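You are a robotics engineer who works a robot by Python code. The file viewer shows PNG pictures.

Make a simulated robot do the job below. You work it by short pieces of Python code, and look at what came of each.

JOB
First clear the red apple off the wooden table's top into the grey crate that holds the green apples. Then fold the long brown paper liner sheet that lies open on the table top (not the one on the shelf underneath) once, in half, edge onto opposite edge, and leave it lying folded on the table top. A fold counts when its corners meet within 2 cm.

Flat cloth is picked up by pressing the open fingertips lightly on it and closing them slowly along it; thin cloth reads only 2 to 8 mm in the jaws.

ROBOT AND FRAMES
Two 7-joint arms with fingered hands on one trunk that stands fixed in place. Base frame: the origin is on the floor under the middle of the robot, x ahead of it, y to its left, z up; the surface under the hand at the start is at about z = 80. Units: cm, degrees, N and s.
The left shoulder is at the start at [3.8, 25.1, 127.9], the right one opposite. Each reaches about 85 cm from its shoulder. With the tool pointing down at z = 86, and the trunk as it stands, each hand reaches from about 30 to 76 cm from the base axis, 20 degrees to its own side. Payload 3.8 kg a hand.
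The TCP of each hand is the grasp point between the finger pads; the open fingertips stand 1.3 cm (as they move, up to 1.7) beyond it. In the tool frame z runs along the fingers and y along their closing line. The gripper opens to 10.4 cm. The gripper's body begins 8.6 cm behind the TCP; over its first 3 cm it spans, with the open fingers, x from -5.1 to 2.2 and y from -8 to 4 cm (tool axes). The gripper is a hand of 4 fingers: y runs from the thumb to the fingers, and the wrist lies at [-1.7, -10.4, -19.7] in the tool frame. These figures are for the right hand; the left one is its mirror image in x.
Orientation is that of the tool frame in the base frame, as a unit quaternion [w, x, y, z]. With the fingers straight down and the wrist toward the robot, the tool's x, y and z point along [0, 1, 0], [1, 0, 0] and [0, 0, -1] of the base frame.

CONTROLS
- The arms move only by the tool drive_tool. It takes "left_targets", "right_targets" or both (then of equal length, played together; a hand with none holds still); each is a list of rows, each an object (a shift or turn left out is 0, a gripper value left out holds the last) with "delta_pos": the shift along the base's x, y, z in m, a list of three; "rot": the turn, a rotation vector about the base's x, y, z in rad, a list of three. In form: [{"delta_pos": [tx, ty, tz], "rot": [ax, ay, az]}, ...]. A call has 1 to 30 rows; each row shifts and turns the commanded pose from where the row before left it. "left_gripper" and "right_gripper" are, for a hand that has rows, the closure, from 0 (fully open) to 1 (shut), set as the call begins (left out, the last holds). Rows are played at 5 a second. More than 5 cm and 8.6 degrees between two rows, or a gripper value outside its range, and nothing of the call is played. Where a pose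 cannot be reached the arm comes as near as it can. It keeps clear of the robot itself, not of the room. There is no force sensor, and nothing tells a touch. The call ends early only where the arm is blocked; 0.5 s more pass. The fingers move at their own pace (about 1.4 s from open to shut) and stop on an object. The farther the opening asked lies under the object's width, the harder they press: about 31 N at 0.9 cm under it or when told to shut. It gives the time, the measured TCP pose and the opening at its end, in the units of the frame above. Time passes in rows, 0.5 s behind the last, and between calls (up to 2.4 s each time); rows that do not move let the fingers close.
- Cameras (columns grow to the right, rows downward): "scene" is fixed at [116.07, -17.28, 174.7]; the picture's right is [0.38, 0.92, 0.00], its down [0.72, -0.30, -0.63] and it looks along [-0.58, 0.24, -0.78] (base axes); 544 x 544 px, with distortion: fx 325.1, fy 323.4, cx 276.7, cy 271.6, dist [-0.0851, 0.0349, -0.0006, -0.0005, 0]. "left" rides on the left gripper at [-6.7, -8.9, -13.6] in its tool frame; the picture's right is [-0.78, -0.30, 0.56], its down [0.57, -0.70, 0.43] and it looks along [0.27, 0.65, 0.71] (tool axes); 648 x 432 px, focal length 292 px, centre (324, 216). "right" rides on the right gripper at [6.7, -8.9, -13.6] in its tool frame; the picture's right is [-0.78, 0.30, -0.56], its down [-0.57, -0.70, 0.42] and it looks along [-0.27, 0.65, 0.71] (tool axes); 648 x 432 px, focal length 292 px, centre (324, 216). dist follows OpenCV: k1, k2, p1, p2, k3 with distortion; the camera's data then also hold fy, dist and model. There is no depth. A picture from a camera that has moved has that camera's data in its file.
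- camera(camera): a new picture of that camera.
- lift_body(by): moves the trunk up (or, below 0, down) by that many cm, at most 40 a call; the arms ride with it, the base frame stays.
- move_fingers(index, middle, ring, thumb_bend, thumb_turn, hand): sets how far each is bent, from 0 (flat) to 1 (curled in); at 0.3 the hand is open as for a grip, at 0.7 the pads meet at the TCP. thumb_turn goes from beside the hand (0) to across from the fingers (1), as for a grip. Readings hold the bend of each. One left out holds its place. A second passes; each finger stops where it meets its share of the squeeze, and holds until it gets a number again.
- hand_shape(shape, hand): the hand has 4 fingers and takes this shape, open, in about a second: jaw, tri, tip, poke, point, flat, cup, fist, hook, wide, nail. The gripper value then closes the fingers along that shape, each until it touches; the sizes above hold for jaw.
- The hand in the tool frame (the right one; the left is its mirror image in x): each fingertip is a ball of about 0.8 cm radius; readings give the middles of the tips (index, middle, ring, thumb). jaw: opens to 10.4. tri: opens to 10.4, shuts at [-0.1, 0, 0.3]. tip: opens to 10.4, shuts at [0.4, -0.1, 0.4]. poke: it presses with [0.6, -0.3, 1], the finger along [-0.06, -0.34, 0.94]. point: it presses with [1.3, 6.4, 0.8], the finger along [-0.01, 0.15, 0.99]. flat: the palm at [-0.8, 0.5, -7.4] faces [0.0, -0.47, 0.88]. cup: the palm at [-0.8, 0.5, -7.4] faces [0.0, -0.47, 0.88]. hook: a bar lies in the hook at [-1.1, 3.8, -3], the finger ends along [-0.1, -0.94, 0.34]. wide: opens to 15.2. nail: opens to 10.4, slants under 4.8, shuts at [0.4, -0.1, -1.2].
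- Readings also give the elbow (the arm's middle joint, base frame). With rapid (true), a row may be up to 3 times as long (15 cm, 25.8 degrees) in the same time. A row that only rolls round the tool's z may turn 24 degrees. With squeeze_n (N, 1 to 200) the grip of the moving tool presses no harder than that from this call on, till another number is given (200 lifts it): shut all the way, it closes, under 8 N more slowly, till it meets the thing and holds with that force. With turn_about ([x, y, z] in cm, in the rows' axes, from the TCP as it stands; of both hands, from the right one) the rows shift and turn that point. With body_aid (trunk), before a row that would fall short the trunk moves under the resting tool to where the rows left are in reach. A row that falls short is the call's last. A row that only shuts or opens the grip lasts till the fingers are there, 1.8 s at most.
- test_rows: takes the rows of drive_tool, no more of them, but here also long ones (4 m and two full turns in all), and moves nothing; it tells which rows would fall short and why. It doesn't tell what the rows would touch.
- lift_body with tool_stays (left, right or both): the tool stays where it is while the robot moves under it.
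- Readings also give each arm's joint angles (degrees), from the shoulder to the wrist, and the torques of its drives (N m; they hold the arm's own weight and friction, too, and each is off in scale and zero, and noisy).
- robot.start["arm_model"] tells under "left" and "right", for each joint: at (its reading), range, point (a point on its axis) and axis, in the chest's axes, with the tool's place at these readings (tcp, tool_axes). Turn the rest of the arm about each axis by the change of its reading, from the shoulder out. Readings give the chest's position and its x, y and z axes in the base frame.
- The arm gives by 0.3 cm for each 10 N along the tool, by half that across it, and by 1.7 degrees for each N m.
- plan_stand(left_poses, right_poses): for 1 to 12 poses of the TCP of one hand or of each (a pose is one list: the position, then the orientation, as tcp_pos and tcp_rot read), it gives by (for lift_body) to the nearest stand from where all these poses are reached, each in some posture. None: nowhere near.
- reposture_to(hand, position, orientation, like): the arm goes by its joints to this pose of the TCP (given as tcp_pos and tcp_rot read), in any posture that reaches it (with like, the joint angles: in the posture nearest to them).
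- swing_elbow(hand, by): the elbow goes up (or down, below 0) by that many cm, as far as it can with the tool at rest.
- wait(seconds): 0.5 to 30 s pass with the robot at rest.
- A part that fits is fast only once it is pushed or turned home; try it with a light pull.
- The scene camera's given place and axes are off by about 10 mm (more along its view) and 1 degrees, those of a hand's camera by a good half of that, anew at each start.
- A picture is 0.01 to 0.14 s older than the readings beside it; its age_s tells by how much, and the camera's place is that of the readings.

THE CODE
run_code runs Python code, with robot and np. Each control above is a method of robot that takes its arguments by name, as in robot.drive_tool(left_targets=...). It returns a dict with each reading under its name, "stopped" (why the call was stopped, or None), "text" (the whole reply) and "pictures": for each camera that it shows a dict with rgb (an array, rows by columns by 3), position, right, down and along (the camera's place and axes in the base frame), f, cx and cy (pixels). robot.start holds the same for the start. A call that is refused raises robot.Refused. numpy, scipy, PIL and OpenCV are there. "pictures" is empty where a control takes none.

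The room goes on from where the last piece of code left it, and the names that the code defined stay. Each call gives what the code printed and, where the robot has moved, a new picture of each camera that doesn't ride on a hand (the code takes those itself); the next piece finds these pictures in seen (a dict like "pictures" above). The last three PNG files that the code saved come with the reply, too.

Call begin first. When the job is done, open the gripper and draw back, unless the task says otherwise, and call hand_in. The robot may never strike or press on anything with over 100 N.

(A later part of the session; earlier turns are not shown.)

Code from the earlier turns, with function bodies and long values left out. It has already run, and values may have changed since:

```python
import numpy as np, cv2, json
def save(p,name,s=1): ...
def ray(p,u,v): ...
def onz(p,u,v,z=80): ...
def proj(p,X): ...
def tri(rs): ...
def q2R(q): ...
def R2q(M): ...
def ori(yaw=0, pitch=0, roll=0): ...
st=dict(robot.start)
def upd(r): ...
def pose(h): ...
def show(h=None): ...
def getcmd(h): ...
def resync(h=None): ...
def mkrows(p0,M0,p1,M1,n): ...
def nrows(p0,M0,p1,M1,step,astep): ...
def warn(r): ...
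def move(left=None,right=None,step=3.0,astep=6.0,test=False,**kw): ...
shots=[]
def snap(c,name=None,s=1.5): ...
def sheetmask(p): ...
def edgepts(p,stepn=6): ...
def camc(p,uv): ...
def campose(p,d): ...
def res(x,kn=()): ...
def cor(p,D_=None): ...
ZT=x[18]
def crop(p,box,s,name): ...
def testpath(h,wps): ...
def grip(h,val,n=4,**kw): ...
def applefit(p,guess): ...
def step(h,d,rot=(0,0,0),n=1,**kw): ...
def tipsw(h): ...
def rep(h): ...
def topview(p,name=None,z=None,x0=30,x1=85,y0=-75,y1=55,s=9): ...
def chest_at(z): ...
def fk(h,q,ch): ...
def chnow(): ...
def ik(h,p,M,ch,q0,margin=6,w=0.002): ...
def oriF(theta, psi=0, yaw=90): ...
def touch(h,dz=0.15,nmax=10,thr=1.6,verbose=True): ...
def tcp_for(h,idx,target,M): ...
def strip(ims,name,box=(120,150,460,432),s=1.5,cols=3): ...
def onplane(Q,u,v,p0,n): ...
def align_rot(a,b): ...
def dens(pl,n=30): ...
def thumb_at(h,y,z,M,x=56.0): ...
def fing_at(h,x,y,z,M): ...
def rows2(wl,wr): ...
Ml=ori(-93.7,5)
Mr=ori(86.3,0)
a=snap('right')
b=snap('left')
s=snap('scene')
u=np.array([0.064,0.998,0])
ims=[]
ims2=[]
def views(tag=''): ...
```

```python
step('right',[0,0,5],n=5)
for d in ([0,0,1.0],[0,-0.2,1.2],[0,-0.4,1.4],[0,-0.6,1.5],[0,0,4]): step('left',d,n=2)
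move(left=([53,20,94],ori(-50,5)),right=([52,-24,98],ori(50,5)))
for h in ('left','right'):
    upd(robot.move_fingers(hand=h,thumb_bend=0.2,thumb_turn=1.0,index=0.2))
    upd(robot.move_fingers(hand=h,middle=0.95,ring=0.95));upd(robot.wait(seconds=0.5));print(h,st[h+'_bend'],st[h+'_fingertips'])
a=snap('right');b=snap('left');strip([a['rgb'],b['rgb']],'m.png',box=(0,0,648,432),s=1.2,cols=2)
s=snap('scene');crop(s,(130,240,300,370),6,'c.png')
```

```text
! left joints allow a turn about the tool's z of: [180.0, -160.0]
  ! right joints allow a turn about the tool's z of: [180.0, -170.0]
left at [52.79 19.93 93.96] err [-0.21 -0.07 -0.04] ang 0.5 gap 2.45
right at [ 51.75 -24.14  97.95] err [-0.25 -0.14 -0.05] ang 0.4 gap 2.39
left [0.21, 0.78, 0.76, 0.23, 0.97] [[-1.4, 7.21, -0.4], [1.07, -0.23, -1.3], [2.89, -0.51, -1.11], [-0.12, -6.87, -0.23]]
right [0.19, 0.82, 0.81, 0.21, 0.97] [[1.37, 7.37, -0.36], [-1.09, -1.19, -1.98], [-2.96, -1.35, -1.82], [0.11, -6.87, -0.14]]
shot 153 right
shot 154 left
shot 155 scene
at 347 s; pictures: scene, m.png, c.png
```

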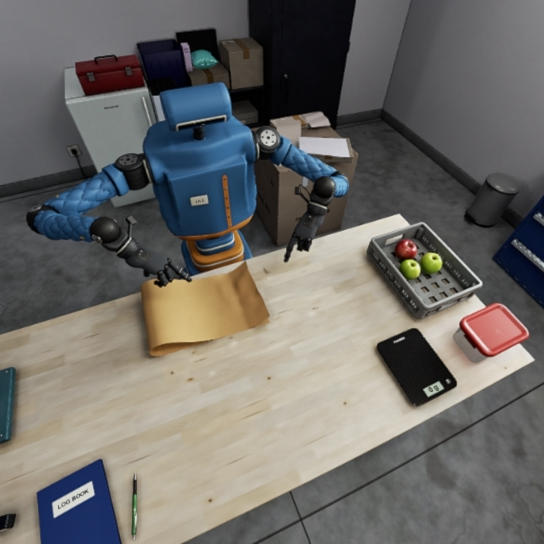

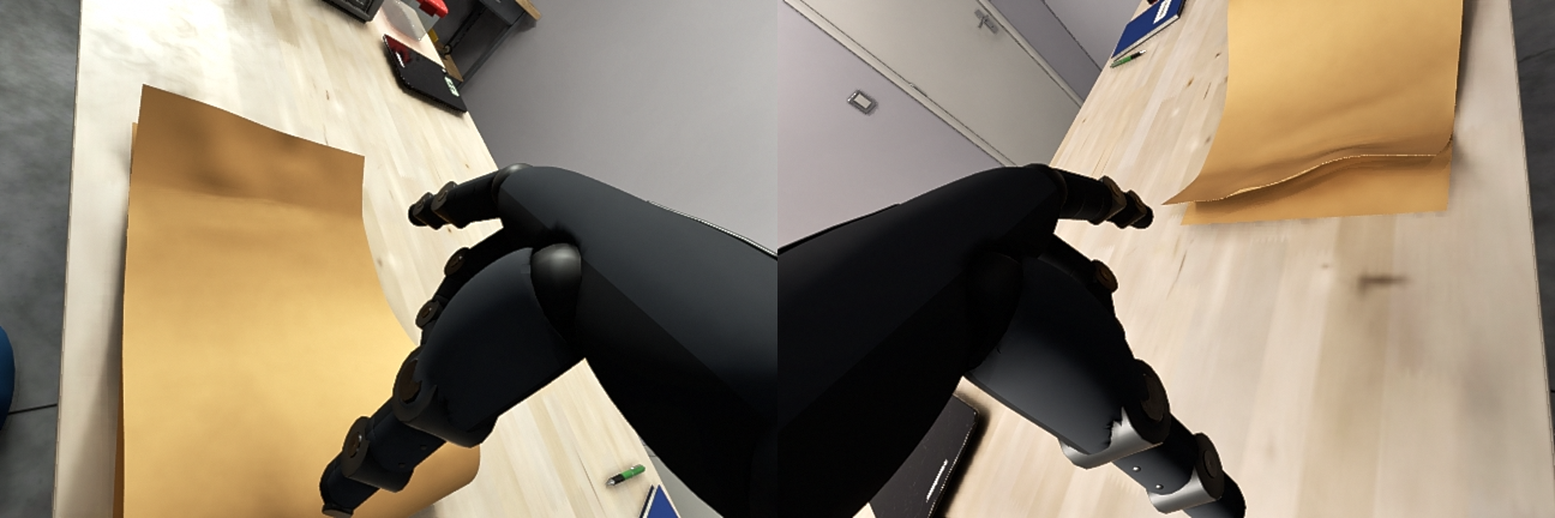

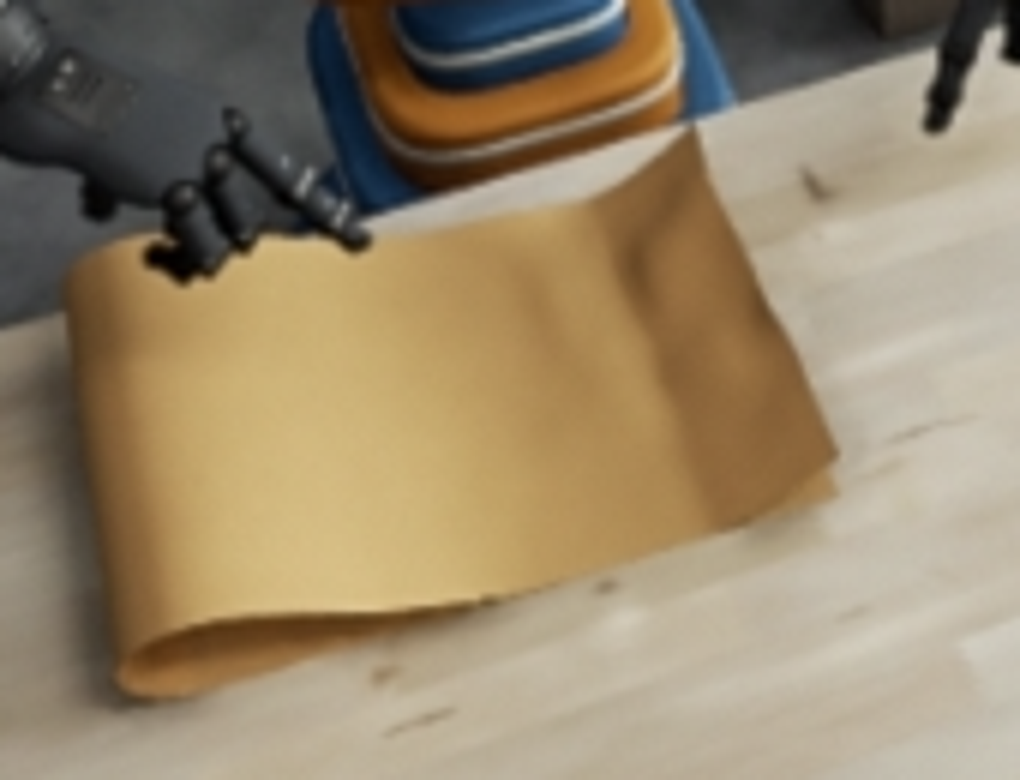

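```python
for h in ('left','right'):
    upd(robot.move_fingers(hand=h,middle=0.0,ring=0.0));upd(robot.wait(seconds=1.0));print(h,st[h+'_bend'],st[h+'_fingertips'])
    upd(robot.move_fingers(hand=h,middle=0.0,ring=0.0,index=0.22,thumb_bend=0.2));print(h,st[h+'_bend'],st[h+'_fingertips'])
def wideM(h,lean,ax=np.array([0.998,-0.064,0])):
    # orientation with thumb->index line along ax (level), hand leaning by `lean` to its own side
    t=np.array(st[h+'_fingertips']);d=t[0]-t[3];d/=np.linalg.norm(d)
    zt=np.array([0,0,1.]);zt=zt-d*(zt@d);zt/=np.linalg.norm(zt)
    side=np.cross([0,0,1.],ax)*(1 if h=='left' else -1)
    zb=-np.cos(np.radians(lean))*np.array([0,0,1.])-np.sin(np.radians(lean))*side
    ax=ax/np.linalg.norm(ax)
    return np.c_[ax,zb,np.cross(ax,zb)]@np.c_[d,zt,np.cross(d,zt)].T
def wide_at(h,x,y,z,M): return tcp_for(h,[0,3],[x,y,z],M)
Ml=wideM('left',15);Mr=wideM('right',18)
wl=[(wide_at('left',55.9,2,90,Ml),Ml)]+[(wide_at('left',55.9,2.3,81,Ml),Ml)]*5
wr=[(wide_at('right',55,-15,92,Mr),Mr)]+[(wide_at('right',55,y,81,Mr),Mr) for y in (-15,-11,-9,-7,-5)]
print(robot.test_rows(**rows2(wl,wr))['text'])
```

```text
left [0.21, 0.5, 0.57, 0.23, 0.97] [[-1.4, 7.21, -0.4], [0.99, 3.55, -0.17], [3.21, 2.85, -0.85], [-0.12, -6.87, -0.23]]
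left [0.23, 0.17, 0.23, 0.21, 0.97] [[-1.31, 6.91, -0.18], [1.12, 8.17, -0.82], [3.6, 7.0, -1.07], [-0.12, -6.87, -0.23]]
right [0.19, 0.35, 0.41, 0.22, 0.97] [[1.37, 7.37, -0.36], [-1.06, 5.49, -0.12], [-3.44, 4.68, -0.54], [0.09, -6.76, -0.25]]
right [0.23, 0.11, 0.14, 0.18, 0.97] [[1.25, 6.89, -0.27], [-1.05, 9.07, -0.89], [-3.72, 8.18, -1.39], [0.02, -6.83, -0.24]]
every row is in reach
left fingertips at the last pose, as now bent (base frame): [[62.8, 1.8, 81.1], [66.5, 4.6, 82.0], [65.5, 7.5, 81.8], [49.1, 2.7, 81.0]]
right fingertips at the last pose, as now bent (base frame): [[62.0, -5.4, 81.1], [63.9, -8.3, 81.0], [62.5, -10.7, 80.7], [48.2, -4.5, 81.1]]
at 354 s; pictures: scene
```

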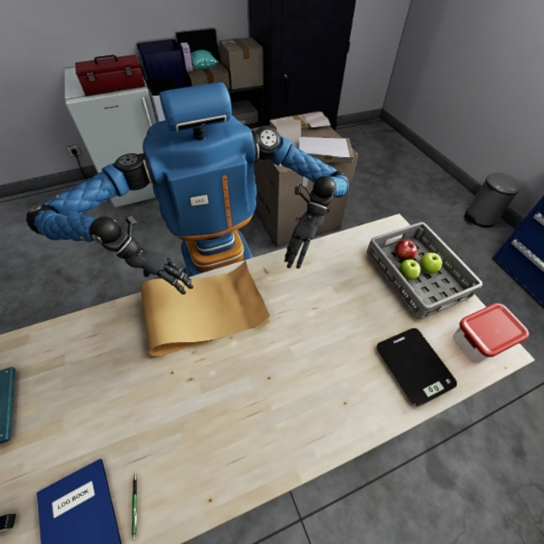

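```python
upd(robot.wait(seconds=3))
for h in ('left','right'): print(h,st[h+'_bend'],st[h+'_fingertips'])
Ml=wideM('left',14);Mr=wideM('right',16)
wl=[(wide_at('left',55.9,2,90,Ml),Ml)]+[(wide_at('left',55.9,2.3,81,Ml),Ml)]*6
wr=[(wide_at('right',55,-15,92,Mr),Mr)]+[(wide_at('right',55,y,81,Mr),Mr) for y in (-15,-11,-9,-7,-5,-4)]
print(robot.test_rows(**rows2(wl,wr))['text'])
```

```text
left [0.23, 0.0, 0.0, 0.26, 0.97] [[-1.31, 6.91, -0.18], [1.05, 10.63, -1.87], [3.92, 9.69, -2.32], [-0.12, -6.87, -0.23]]
right [0.23, 0.01, 0.0, 0.26, 0.97] [[1.25, 6.89, -0.27], [-1.09, 10.55, -1.95], [-3.9, 9.71, -2.33], [0.09, -6.8, -0.19]]
every row is in reach
left fingertips at the last pose, as now bent (base frame): [[62.8, 1.8, 81.1], [66.5, 4.6, 82.1], [65.5, 7.4, 81.9], [49.1, 2.7, 81.0]]
right fingertips at the last pose, as now bent (base frame): [[62.0, -4.4, 81.1], [65.1, -7.7, 82.0], [63.9, -10.4, 81.7], [48.2, -3.6, 81.2]]
at 357 s; pictures: scene
```

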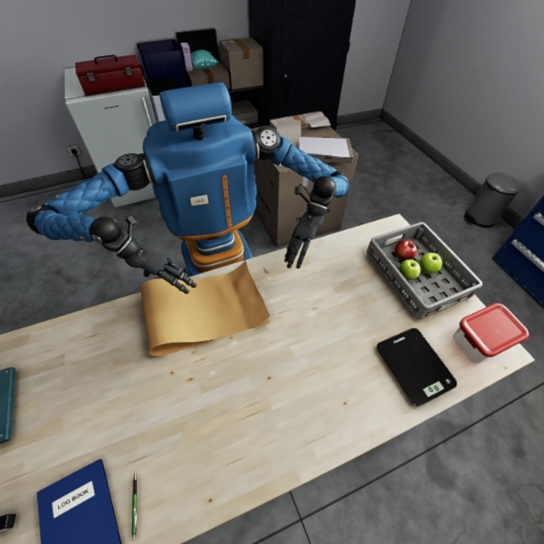

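```python
move(left=(wide_at('left',55.9,6,92,Ml),Ml),right=([50,-28,100],ori(35,5)))
move(left=(wide_at('left',55.9,1.0,87.5,Ml),Ml),step=2)
ims=[]
for y,z in ((1.0,85),(1.6,83.6),(2.0,82.4),(2.2,81.5)):
    move(left=(wide_at('left',55.9,y,z,Ml),Ml),step=0.6);ims.append(snap('right')['rgb'])
print(touch('left',nmax=7,thr=1.6));print(tipsw('left'))
ims[0]=snap('right')['rgb'];strip(ims[1:]+ims[:1],'m.png',box=(40,0,360,260),s=2,cols=2)
snap('left','l.png',1.5);s=snap('scene');crop(s,(130,240,300,370),6,'c.png')
```

```text
! left joints allow a turn about the tool's z of: [220.0, -110.0]
  ! right joints allow a turn about the tool's z of: [170.0, -180.0]
left at [55.92  6.65 91.82] err [0.06 0.01 0.19] ang 0.2 gap 12.3
right at [ 49.9  -28.11 100.21] err [-0.1  -0.11  0.21] ang 0.2 gap 12.23
  ! left joints allow a turn about the tool's z of: [220.0, -110.0]
left at [55.81  1.47 86.99] err [-0.05 -0.17 -0.14] ang 0.2 gap 12.3
  ! left joints allow a turn about the tool's z of: [220.0, -110.0]
left at [55.97  1.7  84.53] err [ 0.11  0.06 -0.1 ] ang 0.2 gap 12.3
shot 156 right
  ! left joints allow a turn about the tool's z of: [220.0, -110.0]
left at [55.58  2.21 83.25] err [-0.28 -0.03  0.02] ang 0.2 gap 12.3
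shot 157 right
  ! left joints allow a turn about the tool's z of: [210.0, -110.0]
left at [56.18  2.73 82.09] err [0.32 0.09 0.06] ang 0.3 gap 12.3
shot 158 right
  ! left joints allow a turn about the tool's z of: [220.0, -110.0]
left at [55.76  2.7  81.15] err [-0.1  -0.14  0.02] ang 0.3 gap 12.3
shot 159 right
[55.7   2.84 80.78] tipz [81.14 82.16 81.93 81.15] gap 12.3 bend [0.23, 0.0, 0.0, 0.26, 0.97] tq [14.51, -0.68, 5.59, 3.75, -0.68, 0.69, 0.03]
[55.68  2.8  80.55] tipz [80.92 81.94 81.72 80.92] gap 12.3 bend [0.23, 0.0, 0.0, 0.26, 0.97] tq [14.51, -1.53, 5.48, 3.72, -0.67, 0.69, 0.07]
[55.71  2.76 80.62] tipz [80.98 82.   81.77 80.99] gap 12.31 bend [0.23, 0.0, 0.0, 0.26, 0.97] tq [14.25, -1.49, 5.39, 3.47, -0.45, 0.58, 0.0]
[55.73  2.74 80.58] tipz [80.92 81.92 81.7  80.96] gap 12.36 bend [0.23, 0.0, 0.0, 0.26, 0.97] tq [13.78, -1.72, 4.85, 3.17, -0.32, 0.49, -0.03]
[55.66  2.76 80.55] tipz [80.88 81.88 81.65 80.94] gap 12.37 bend [0.23, 0.0, 0.0, 0.25, 0.96] tq [12.75, -1.0, 4.32, 2.93, -0.21, 0.26, -0.08]
True
[[62.6   1.67 80.88]
 [66.29  4.44 81.88]
 [65.29  7.31 81.65]
 [48.78  2.61 80.94]]
shot 160 right
shot 161 left
shot 162 scene
at 368 s; pictures: scene, m.png, l.png, c.png
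```

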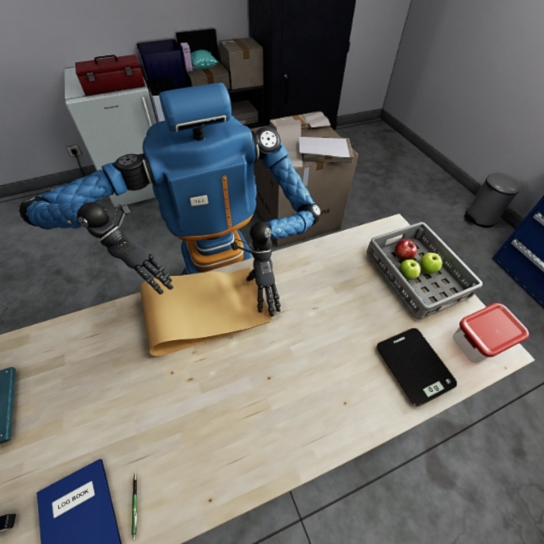

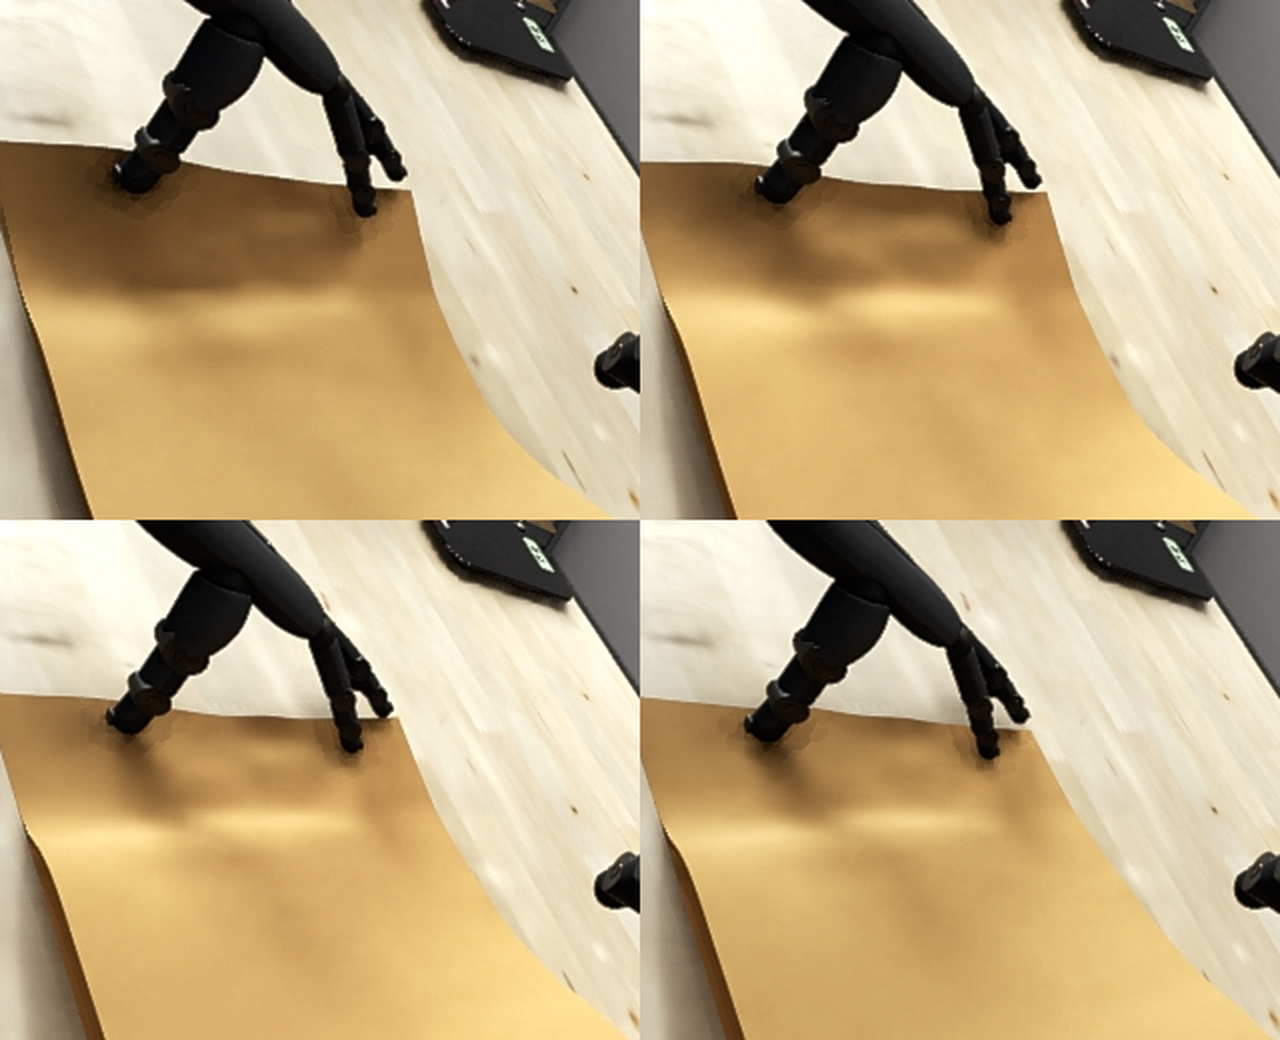

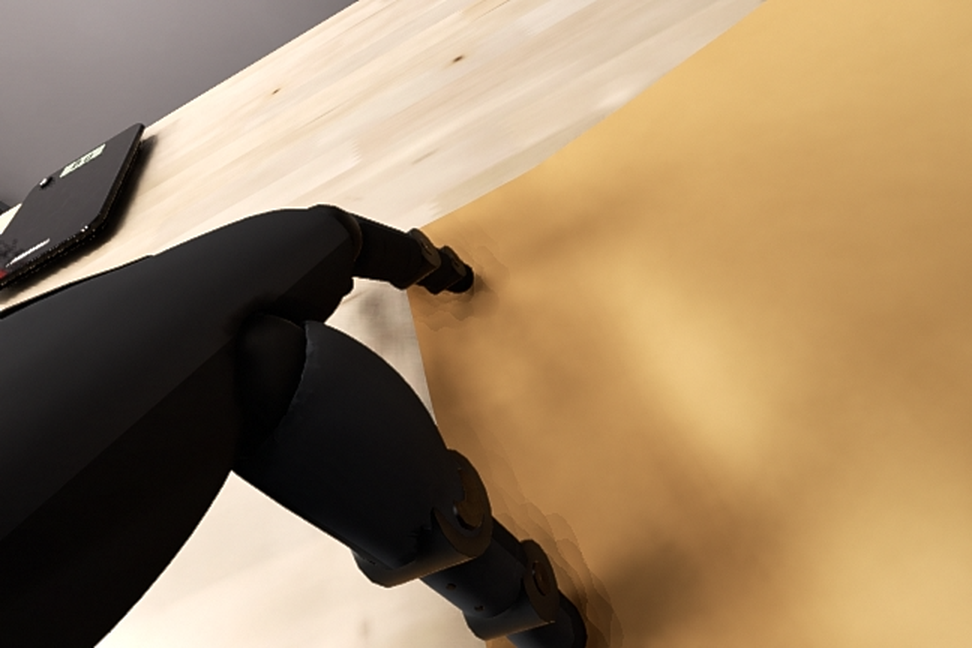

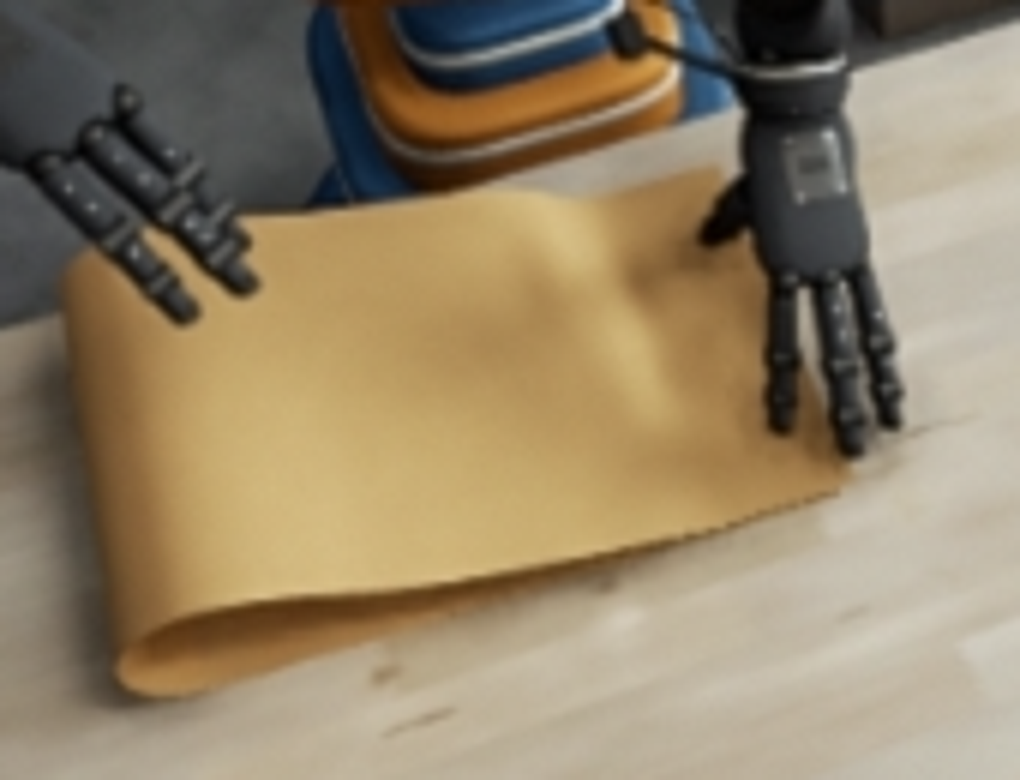

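```python
move(right=(wide_at('right',54.9,-16,94,Mr),Mr))
move(right=(wide_at('right',54.9,-15.3,85.5,Mr),Mr),step=1.5)
move(right=(wide_at('right',54.9,-14.5,81.5,Mr),Mr),step=0.6)
print(touch('right',nmax=7,thr=1.8));print(tipsw('right'));show()
a=snap('right');b=snap('left');strip([a['rgb'],b['rgb']],'m.png',box=(0,0,648,432),s=1.2,cols=2)
s=snap('scene');crop(s,(130,240,300,370),6,'c.png')
```

```text
! right joints allow a turn about the tool's z of: [110.0, -220.0]
right at [ 54.94 -16.58  93.4 ] err [ 0.18 -0.01 -0.2 ] ang 0.3 gap 12.23
  ! right joints allow a turn about the tool's z of: [100.0, -230.0]
right at [ 54.77 -15.89  85.18] err [ 0.01 -0.02  0.08] ang 0.4 gap 12.23
  ! right joints allow a turn about the tool's z of: [100.0, -50.0]
right at [ 54.78 -14.93  81.07] err [ 0.02  0.14 -0.03] ang 0.4 gap 12.23
[ 54.76 -14.93  80.84] tipz [81.25 82.09 81.69 81.25] gap 12.23 bend [0.23, 0.01, 0.0, 0.26, 0.97] tq [19.47, 1.48, 6.37, 1.09, -0.66, 0.45, 0.09]
[ 54.74 -14.99  80.6 ] tipz [81.01 81.85 81.45 81.01] gap 12.23 bend [0.23, 0.01, 0.0, 0.26, 0.97] tq [18.95, 1.29, 6.1, 0.97, -0.63, 0.48, 0.08]
[ 54.91 -15.    80.54] tipz [80.95 81.8  81.41 80.95] gap 12.23 bend [0.23, 0.01, 0.0, 0.26, 0.97] tq [19.44, 1.34, 6.55, 1.3, -0.63, 0.4, 0.1]
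[ 54.69 -15.03  80.44] tipz [80.84 81.7  81.3  80.85] gap 12.24 bend [0.23, 0.01, 0.0, 0.26, 0.97] tq [18.69, 2.04, 5.75, 1.17, -0.48, 0.36, 0.07]
[ 54.71 -15.03  80.41] tipz [80.71 81.67 81.27 80.79] gap 12.25 bend [0.23, 0.01, 0.0, 0.25, 0.96] tq [15.88, 1.89, 5.24, 0.44, -0.32, 0.25, -0.04]
True
[[ 61.7  -14.82  80.71]
 [ 64.95 -18.16  81.67]
 [ 63.7  -20.81  81.27]
 [ 47.87 -14.02  80.79]]
left [55.7, 2.72, 80.52] [0.079, 0.694, 0.71, -0.092] gap 12.39 elb [32.79, 34.0, 89.11] q [58.1, 20.6, -56.3, 109.0, 25.7, -88.3, 68.7]
right [54.71, -15.03, 80.41] [-0.103, 0.751, 0.645, 0.097] gap 12.25 elb [30.9, -47.58, 101.2] q [80.6, 49.1, -84.3, 119.6, 39.9, -68.9, 91.1]
t 376.1 chest [7.18, 0.01, 109.02] [0.9828, 0.0001, -0.1848]
shot 163 right
shot 164 left
shot 165 scene
at 376 s; pictures: scene, m.png, c.png
```

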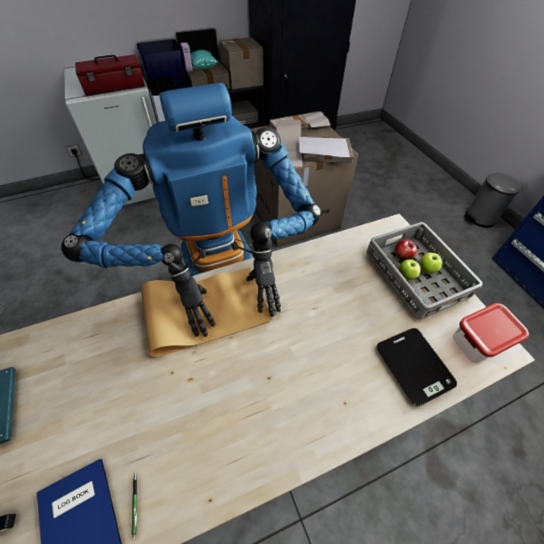

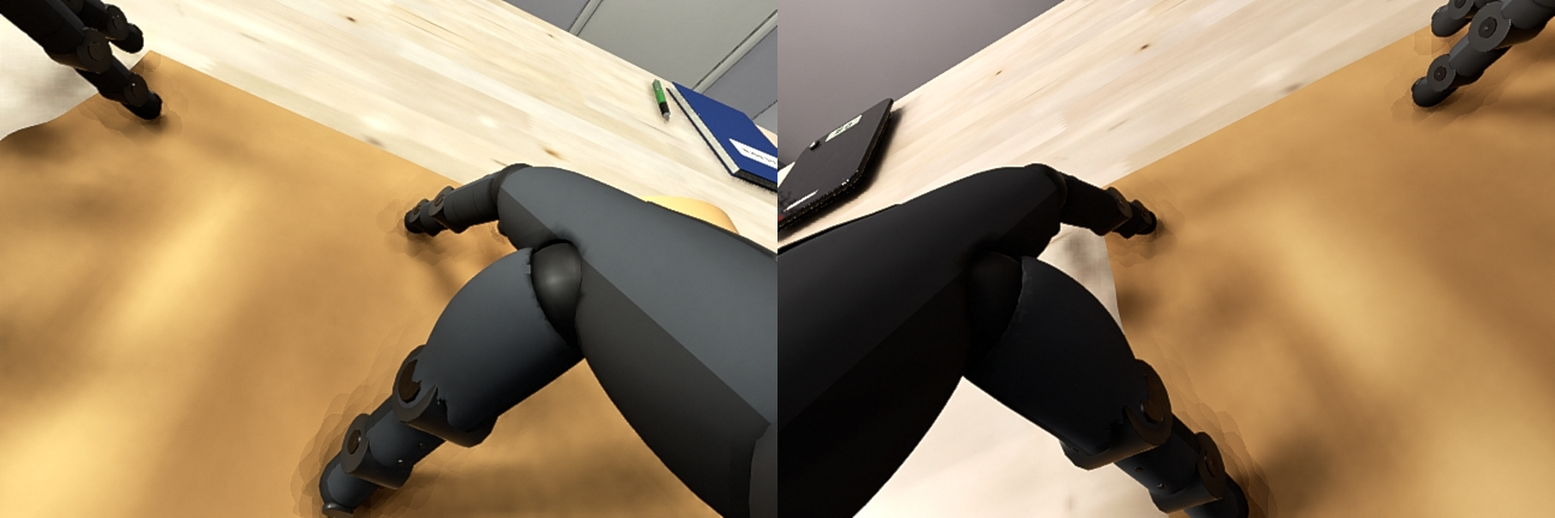

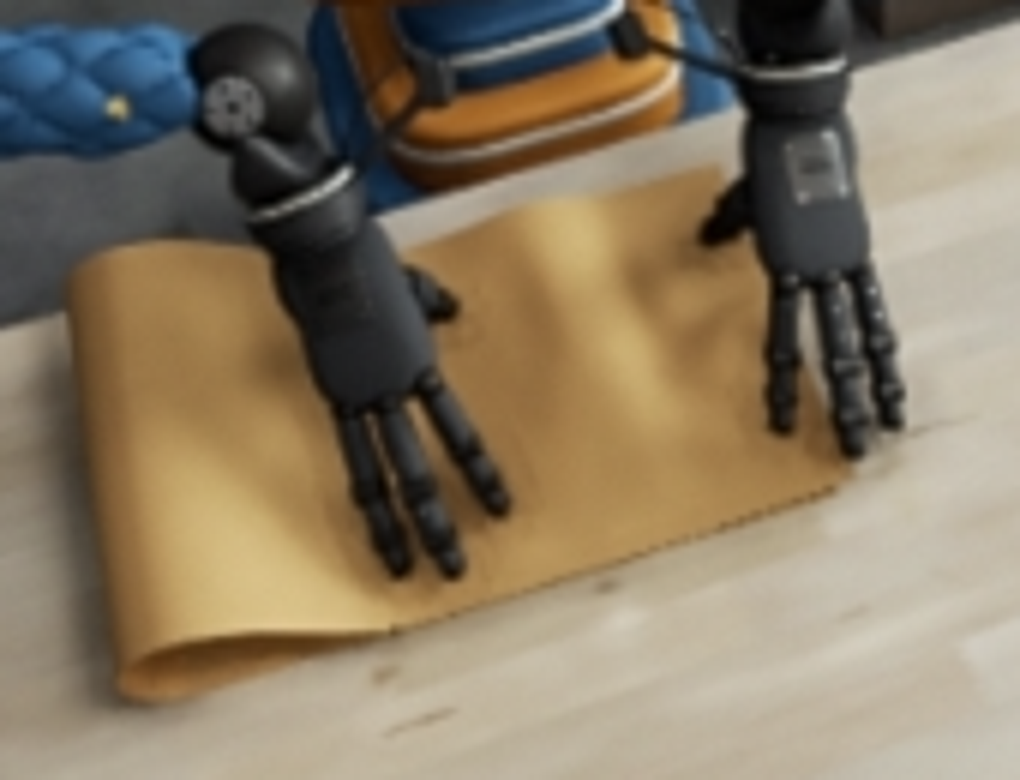

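```python
ims=[];ims2=[]
for i in range(3):
    step('right',u*1.0,n=3);rep('right');views()
strip(ims,'m.png',box=(250,0,648,432),s=1.25,cols=3);strip(ims2,'c.png',box=(170,255,290,360),s=4.4,cols=3)
```

```text
[ 54.74 -14.12  80.26] tipz [80.56 81.52 81.12 80.64] gap 12.26 bend [0.23, 0.01, 0.0, 0.25, 0.97] tq [17.32, 0.84, 5.53, 0.8, -0.26, 0.33, 0.04]
shot 166 right
shot 167 left
shot 168 scene
[ 54.94 -13.14  80.48] tipz [80.78 81.74 81.35 80.86] gap 12.26 bend [0.23, 0.01, 0.0, 0.25, 0.97] tq [18.0, 0.54, 5.68, 1.02, -0.36, 0.39, 0.15]
shot 169 right
shot 170 left
shot 171 scene
[ 54.86 -12.18  80.46] tipz [80.76 81.72 81.33 80.84] gap 12.26 bend [0.23, 0.01, 0.0, 0.25, 0.97] tq [18.71, 0.79, 5.6, 0.82, -0.22, 0.35, 0.04]
shot 172 right
shot 173 left
shot 174 scene
at 379 s; pictures: scene, m.png, c.png
```

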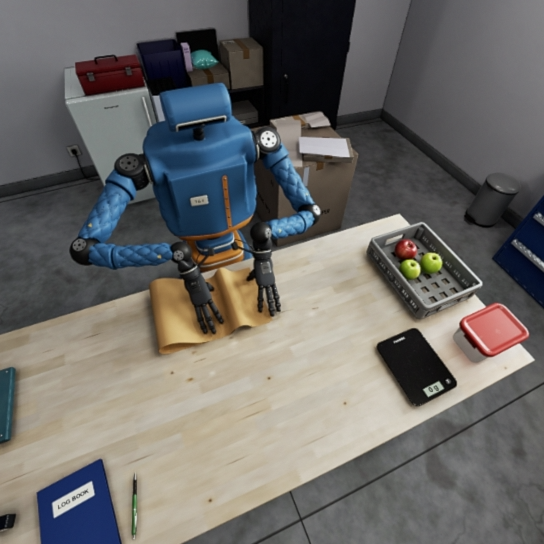

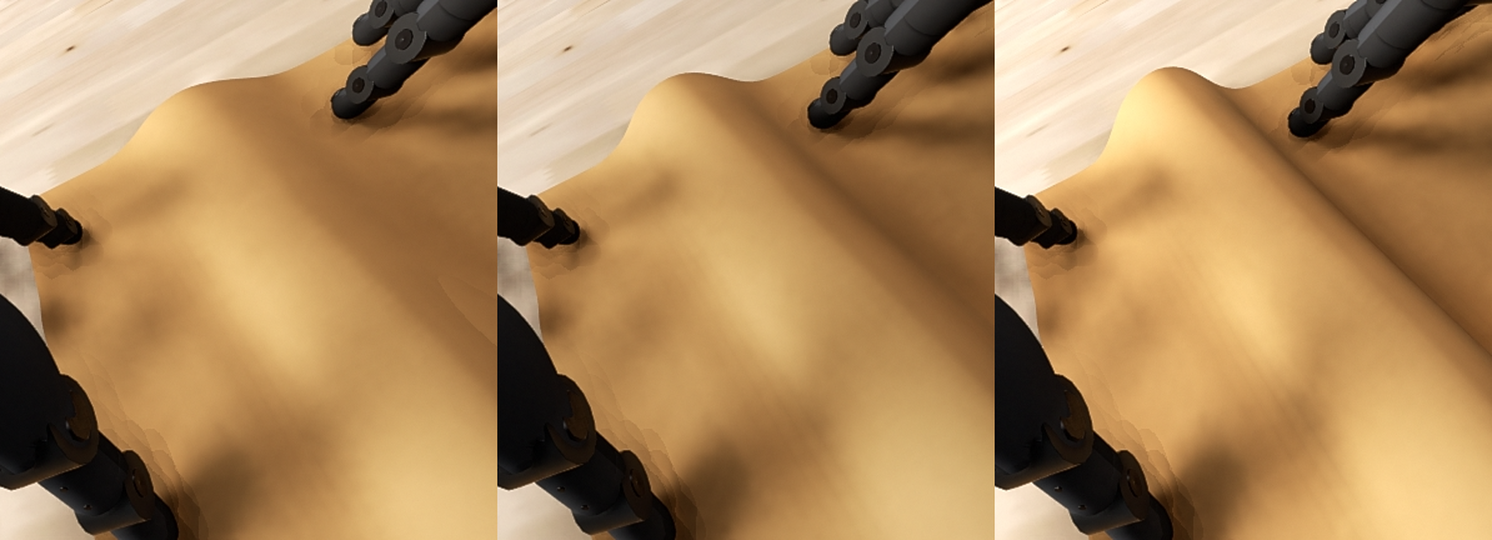

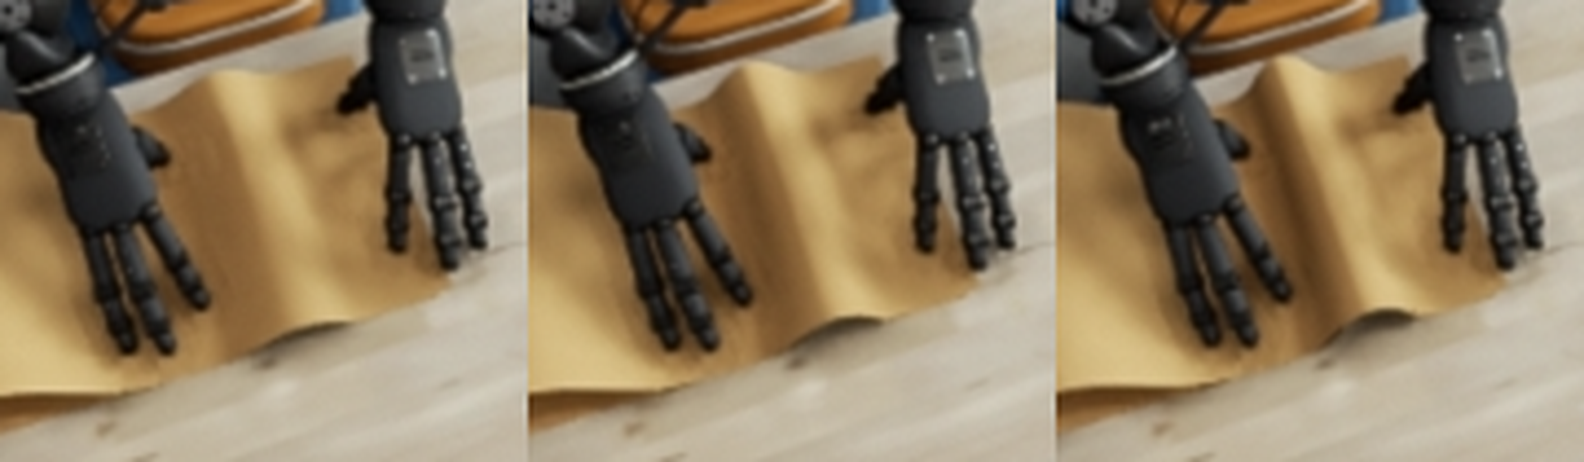

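```python
crop(shots[174],(190,290,280,350),11,'d.png')
step('right',-u*2.4,n=6);rep('right')
step('right',[0,0,5],n=6)
move(right=([50,-27,100],ori(45,5)))
for d in ([0,0,1.0],[0,-0.2,1.2],[0,-0.4,1.4],[0,-0.6,1.5],[0,0,4]): step('left',d,n=2)
move(left=([50,24,93],ori(-55,15)))
a=snap('right');b=snap('left');strip([a['rgb'],b['rgb']],'m.png',box=(0,0,648,432),s=1.25,cols=2)
s=snap('scene');crop(s,(130,240,300,370),6,'c.png')
```

```text
[ 54.88 -14.35  80.38] tipz [80.66 81.66 81.27 80.74] gap 12.26 bend [0.23, 0.01, 0.0, 0.25, 0.96] tq [16.88, 1.97, 4.72, 0.88, -0.29, 0.14, -0.01]
  ! right joints allow a turn about the tool's z of: [180.0, -170.0]
right at [ 50.09 -27.04 100.05] err [ 0.09 -0.04  0.05] ang 0.6 gap 12.26
  ! left joints allow a turn about the tool's z of: [180.0, -160.0]
left at [49.86 24.13 92.97] err [-0.14  0.13 -0.03] ang 0.4 gap 12.29
shot 175 right
shot 176 left
shot 177 scene
at 393 s; pictures: scene, d.png, m.png, c.png
```

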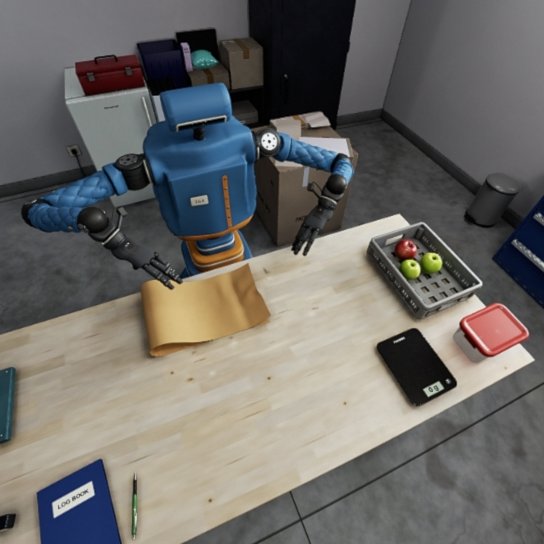

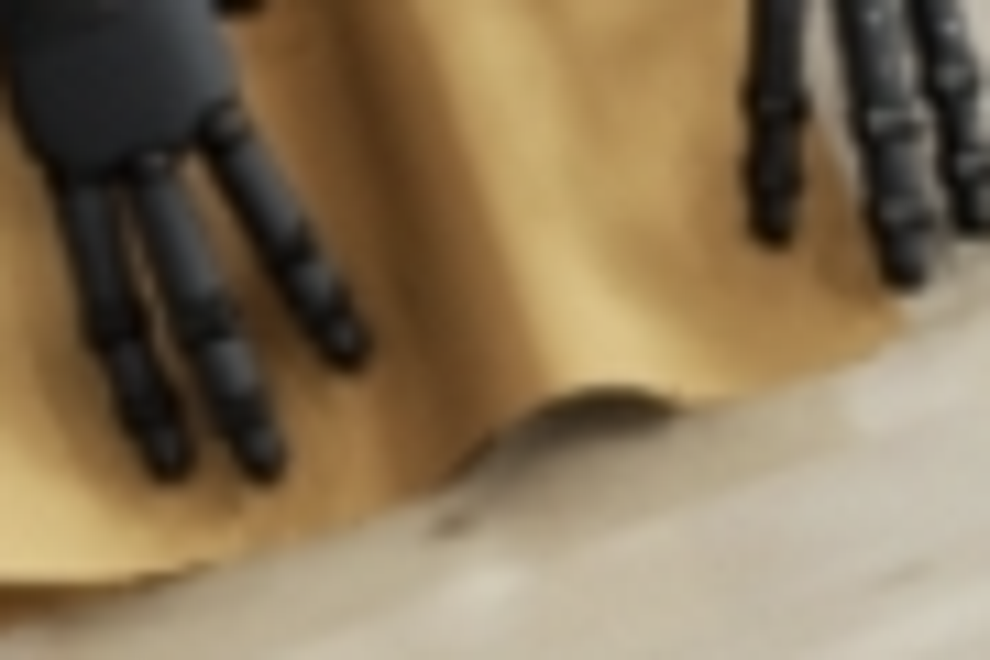

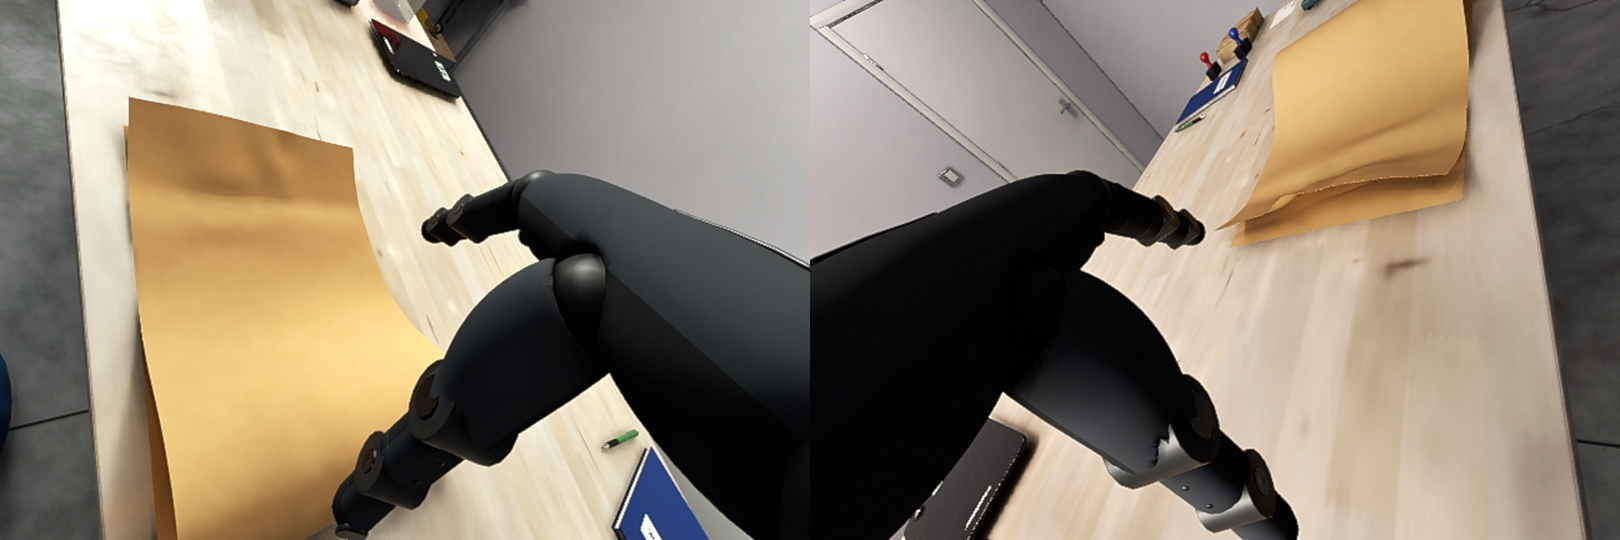

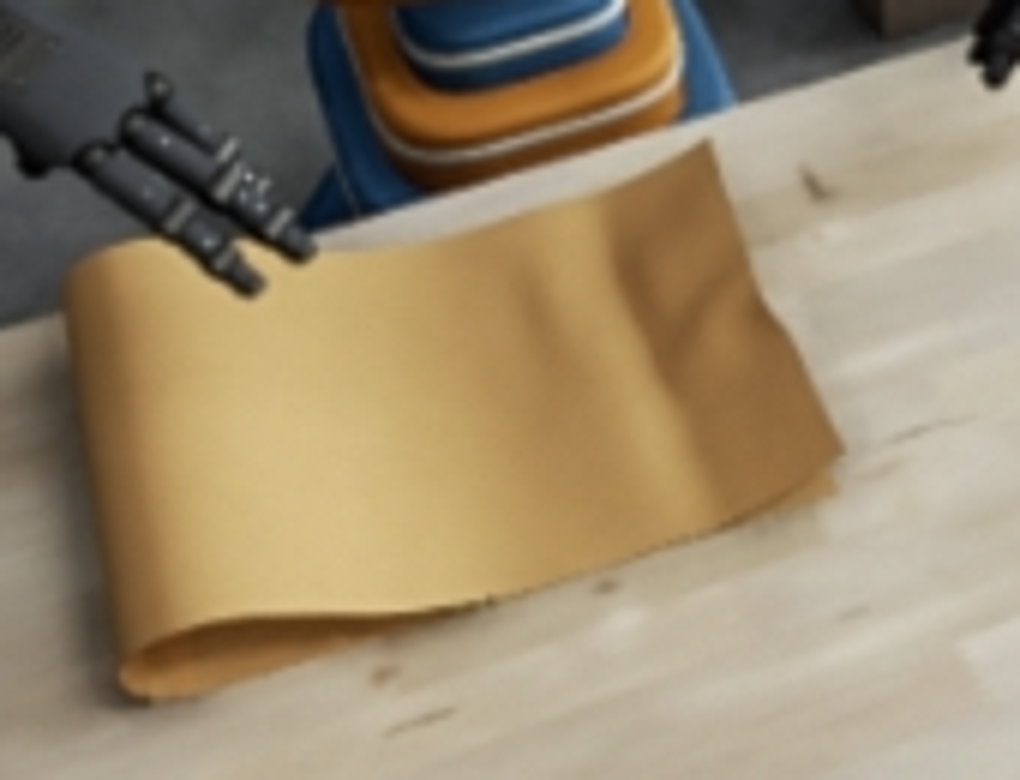

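```python
Qr,Ql,Qs=[cor(shots[i]) for i in (175,176,177)]
BN=onz(Ql,(1463-810)/1.25,199/1.25,ZT);BF=onz(Ql,(1232-810)/1.25,246/1.25,ZT);print(BN,BF,onz(Qr,124/1.25,127/1.25,ZT),onz(Qs,130+838/6,240+493/6,ZT))
print('near',tri([ray(Qr,129/1.25,97/1.25),ray(Qs,130+708/6,240+139/6)]),'far',tri([ray(Qr,353/1.25,148/1.25),ray(Qs,130+846/6,240+451/6),ray(Ql,(1219-810)/1.25,229/1.25)]))
move(right=([49,-46,90],ori(-5,10)),step=2.5)
snap('right','r.png',1.5);show('right')
```

```text
[43.24  4.1  79.92] [67.95  2.79 79.92] [43.11  3.93 79.92] [67.99  3.08 79.92]
near (array([43.39,  4.51, 83.08]), [0.06, 0.06]) far (array([67.41,  3.43, 83.49]), [0.2, 0.32, 0.41])
  ! right joints allow a turn about the tool's z of: [130.0, -200.0]
right at [ 49.14 -46.    90.15] err [0.14 0.   0.15] ang 0.3 gap 12.26
shot 178 right
right [49.14, -46.0, 90.15] [0.067, 0.735, 0.672, 0.059] gap 12.26 elb [7.04, -57.41, 109.44] q [86.1, 98.6, -77.9, 125.5, 58.9, -48.9, 45.0]
t 395.3 chest [7.33, -0.0, 108.64] [0.9821, 0.0001, -0.1885]
at 395 s; pictures: scene, r.png
```

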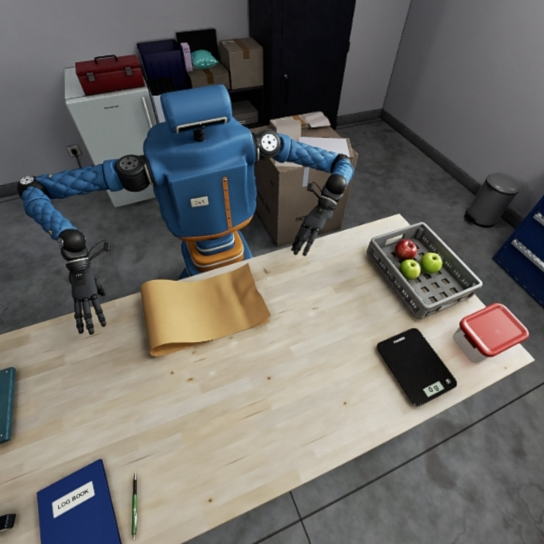

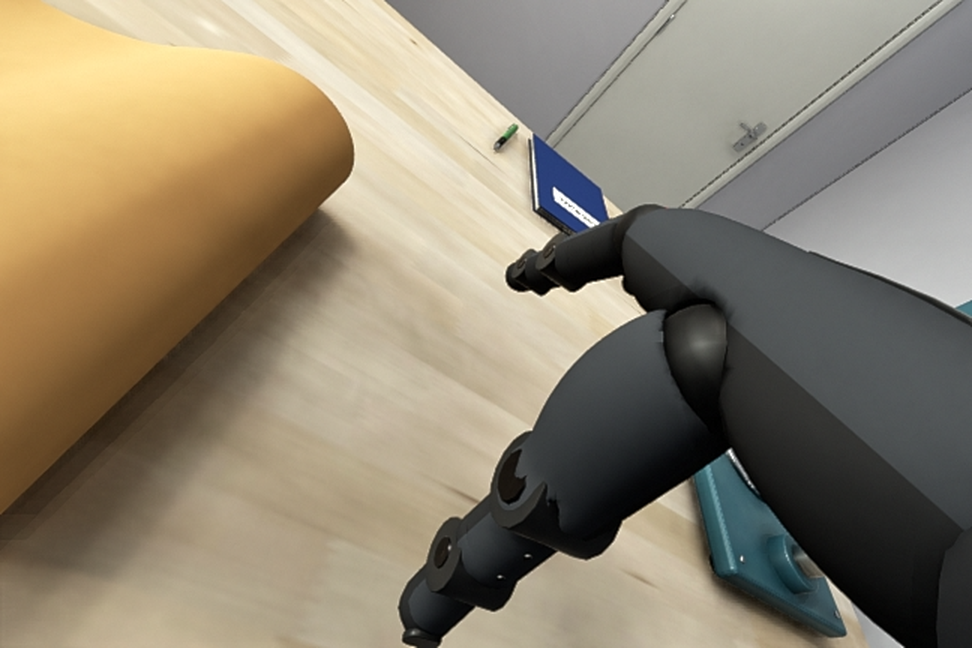

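```python
Q8=cor(shots[178])
for uv in [(200,693),(300,660),(400,630)]: print(onz(Qs,130+uv[0]/6,240+uv[1]/6,ZT+0.05))
BF2=np.array([68.0,2.95]);ex=np.array([0.9988,-0.048])
prof=np.array([onplane(Q8,u_/1.5,v_/1.5,BF2,ex) for u_,v_ in [(320,207),(345,180),(354,152),(345,120),(320,88),(280,63),(230,50),(160,44),(110,30),(40,0)]]);print(prof)
prof=np.array([onplane(Qs,130+u_/6,240+v_/6,BF2,ex) for u_,v_ in [(200,693),(160,700),(130,694),(119,675),(130,652),(170,627),(240,613),(330,613),(430,610)]]);print(prof)
```

```text
[ 66.47 -32.48  79.97]
[ 66.59 -27.15  79.97]
[ 66.89 -21.77  79.97]
[[ 66.19 -34.73  79.98]
 [ 66.16 -35.3   83.2 ]
 [ 66.18 -34.94  85.4 ]
 [ 66.24 -33.58  86.84]
 [ 66.34 -31.54  87.49]
 [ 66.46 -29.03  87.13]
 [ 66.6  -26.28  85.74]
 [ 66.77 -22.55  83.1 ]
 [ 66.91 -19.74  81.74]
 [ 67.1  -15.82  80.49]]
[[ 66.29 -32.53  79.64]
 [ 66.2  -34.48  80.2 ]
 [ 66.15 -35.58  81.79]
 [ 66.15 -35.48  84.08]
 [ 66.21 -34.37  86.03]
 [ 66.32 -32.03  87.29]
 [ 66.48 -28.71  86.62]
 [ 66.67 -24.71  83.91]
 [ 66.9  -19.95  81.01]]
at 395 s; pictures: none, as the robot has not moved
```

```python
ax=np.array([0.9988,-0.048,0]);u=np.array([0.048,0.9988,0])
Mr=wideM('right',6,ax)
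move(right=(wide_at('right',53.9,-38,94,Mr),Mr))
move(right=(wide_at('right',53.9,-31.2,92,Mr),Mr),step=2)
move(right=(wide_at('right',53.9,-31.3,88.6,Mr),Mr),step=1)
ims2=[]
for y,z in ((-31.9,86.8),(-32.5,85.2),(-33.0,84.0)):
    move(right=(wide_at('right',53.85,y,z,Mr),Mr),step=0.5);rep('right');ims2.append(snap('scene')['rgb'])
strip(ims2,'c.png',box=(125,270,225,370),s=5.3,cols=3)
snap('right','r.png',1.5);snap('left','l.png',1.5);
```

```text
! right joints allow a turn about the tool's z of: [150.0, -190.0]
right at [ 53.76 -38.67  93.76] err [-0.09 -0.04 -0.03] ang 0.3 gap 12.26
  ! right joints allow a turn about the tool's z of: [140.0, -210.0]
right at [ 53.84 -31.88  91.66] err [-0.01 -0.05 -0.13] ang 0.2 gap 12.26
  ! right joints allow a turn about the tool's z of: [120.0, -210.0]
right at [ 53.77 -31.83  88.43] err [-0.08  0.1   0.04] ang 0.3 gap 12.26
  ! right joints allow a turn about the tool's z of: [120.0, -210.0]
right at [ 53.83 -32.69  86.54] err [ 0.03 -0.16 -0.05] ang 0.3 gap 12.26
[ 53.83 -32.69  86.54] tipz [86.77 88.34 88.44 86.73] gap 12.26 bend [0.22, 0.01, 0.0, 0.25, 0.96] tq [15.09, 2.98, 6.42, 0.53, -0.32, 0.57, 0.12]
shot 179 scene
  ! right joints allow a turn about the tool's z of: [120.0, -210.0]
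right at [ 53.84 -33.09  85.07] err [0.04 0.04 0.08] ang 0.3 gap 12.26
[ 53.84 -33.09  85.07] tipz [85.3  86.87 86.97 85.26] gap 12.26 bend [0.22, 0.01, 0.0, 0.25, 0.96] tq [15.17, 3.73, 6.51, 0.4, -0.47, 0.52, 0.05]
shot 180 scene
  ! right joints allow a turn about the tool's z of: [120.0, -210.0]
right at [ 53.87 -33.82  83.84] err [ 0.07 -0.19  0.05] ang 0.6 gap 12.26
[ 53.87 -33.82  83.84] tipz [84.02 85.53 85.6  84.1 ] gap 12.26 bend [0.22, 0.01, 0.0, 0.25, 0.96] tq [15.32, 3.31, 6.76, 0.27, -0.49, 0.48, 0.11]
shot 181 scene
shot 182 right
shot 183 left
at 403 s; pictures: scene, c.png, r.png, l.png
```

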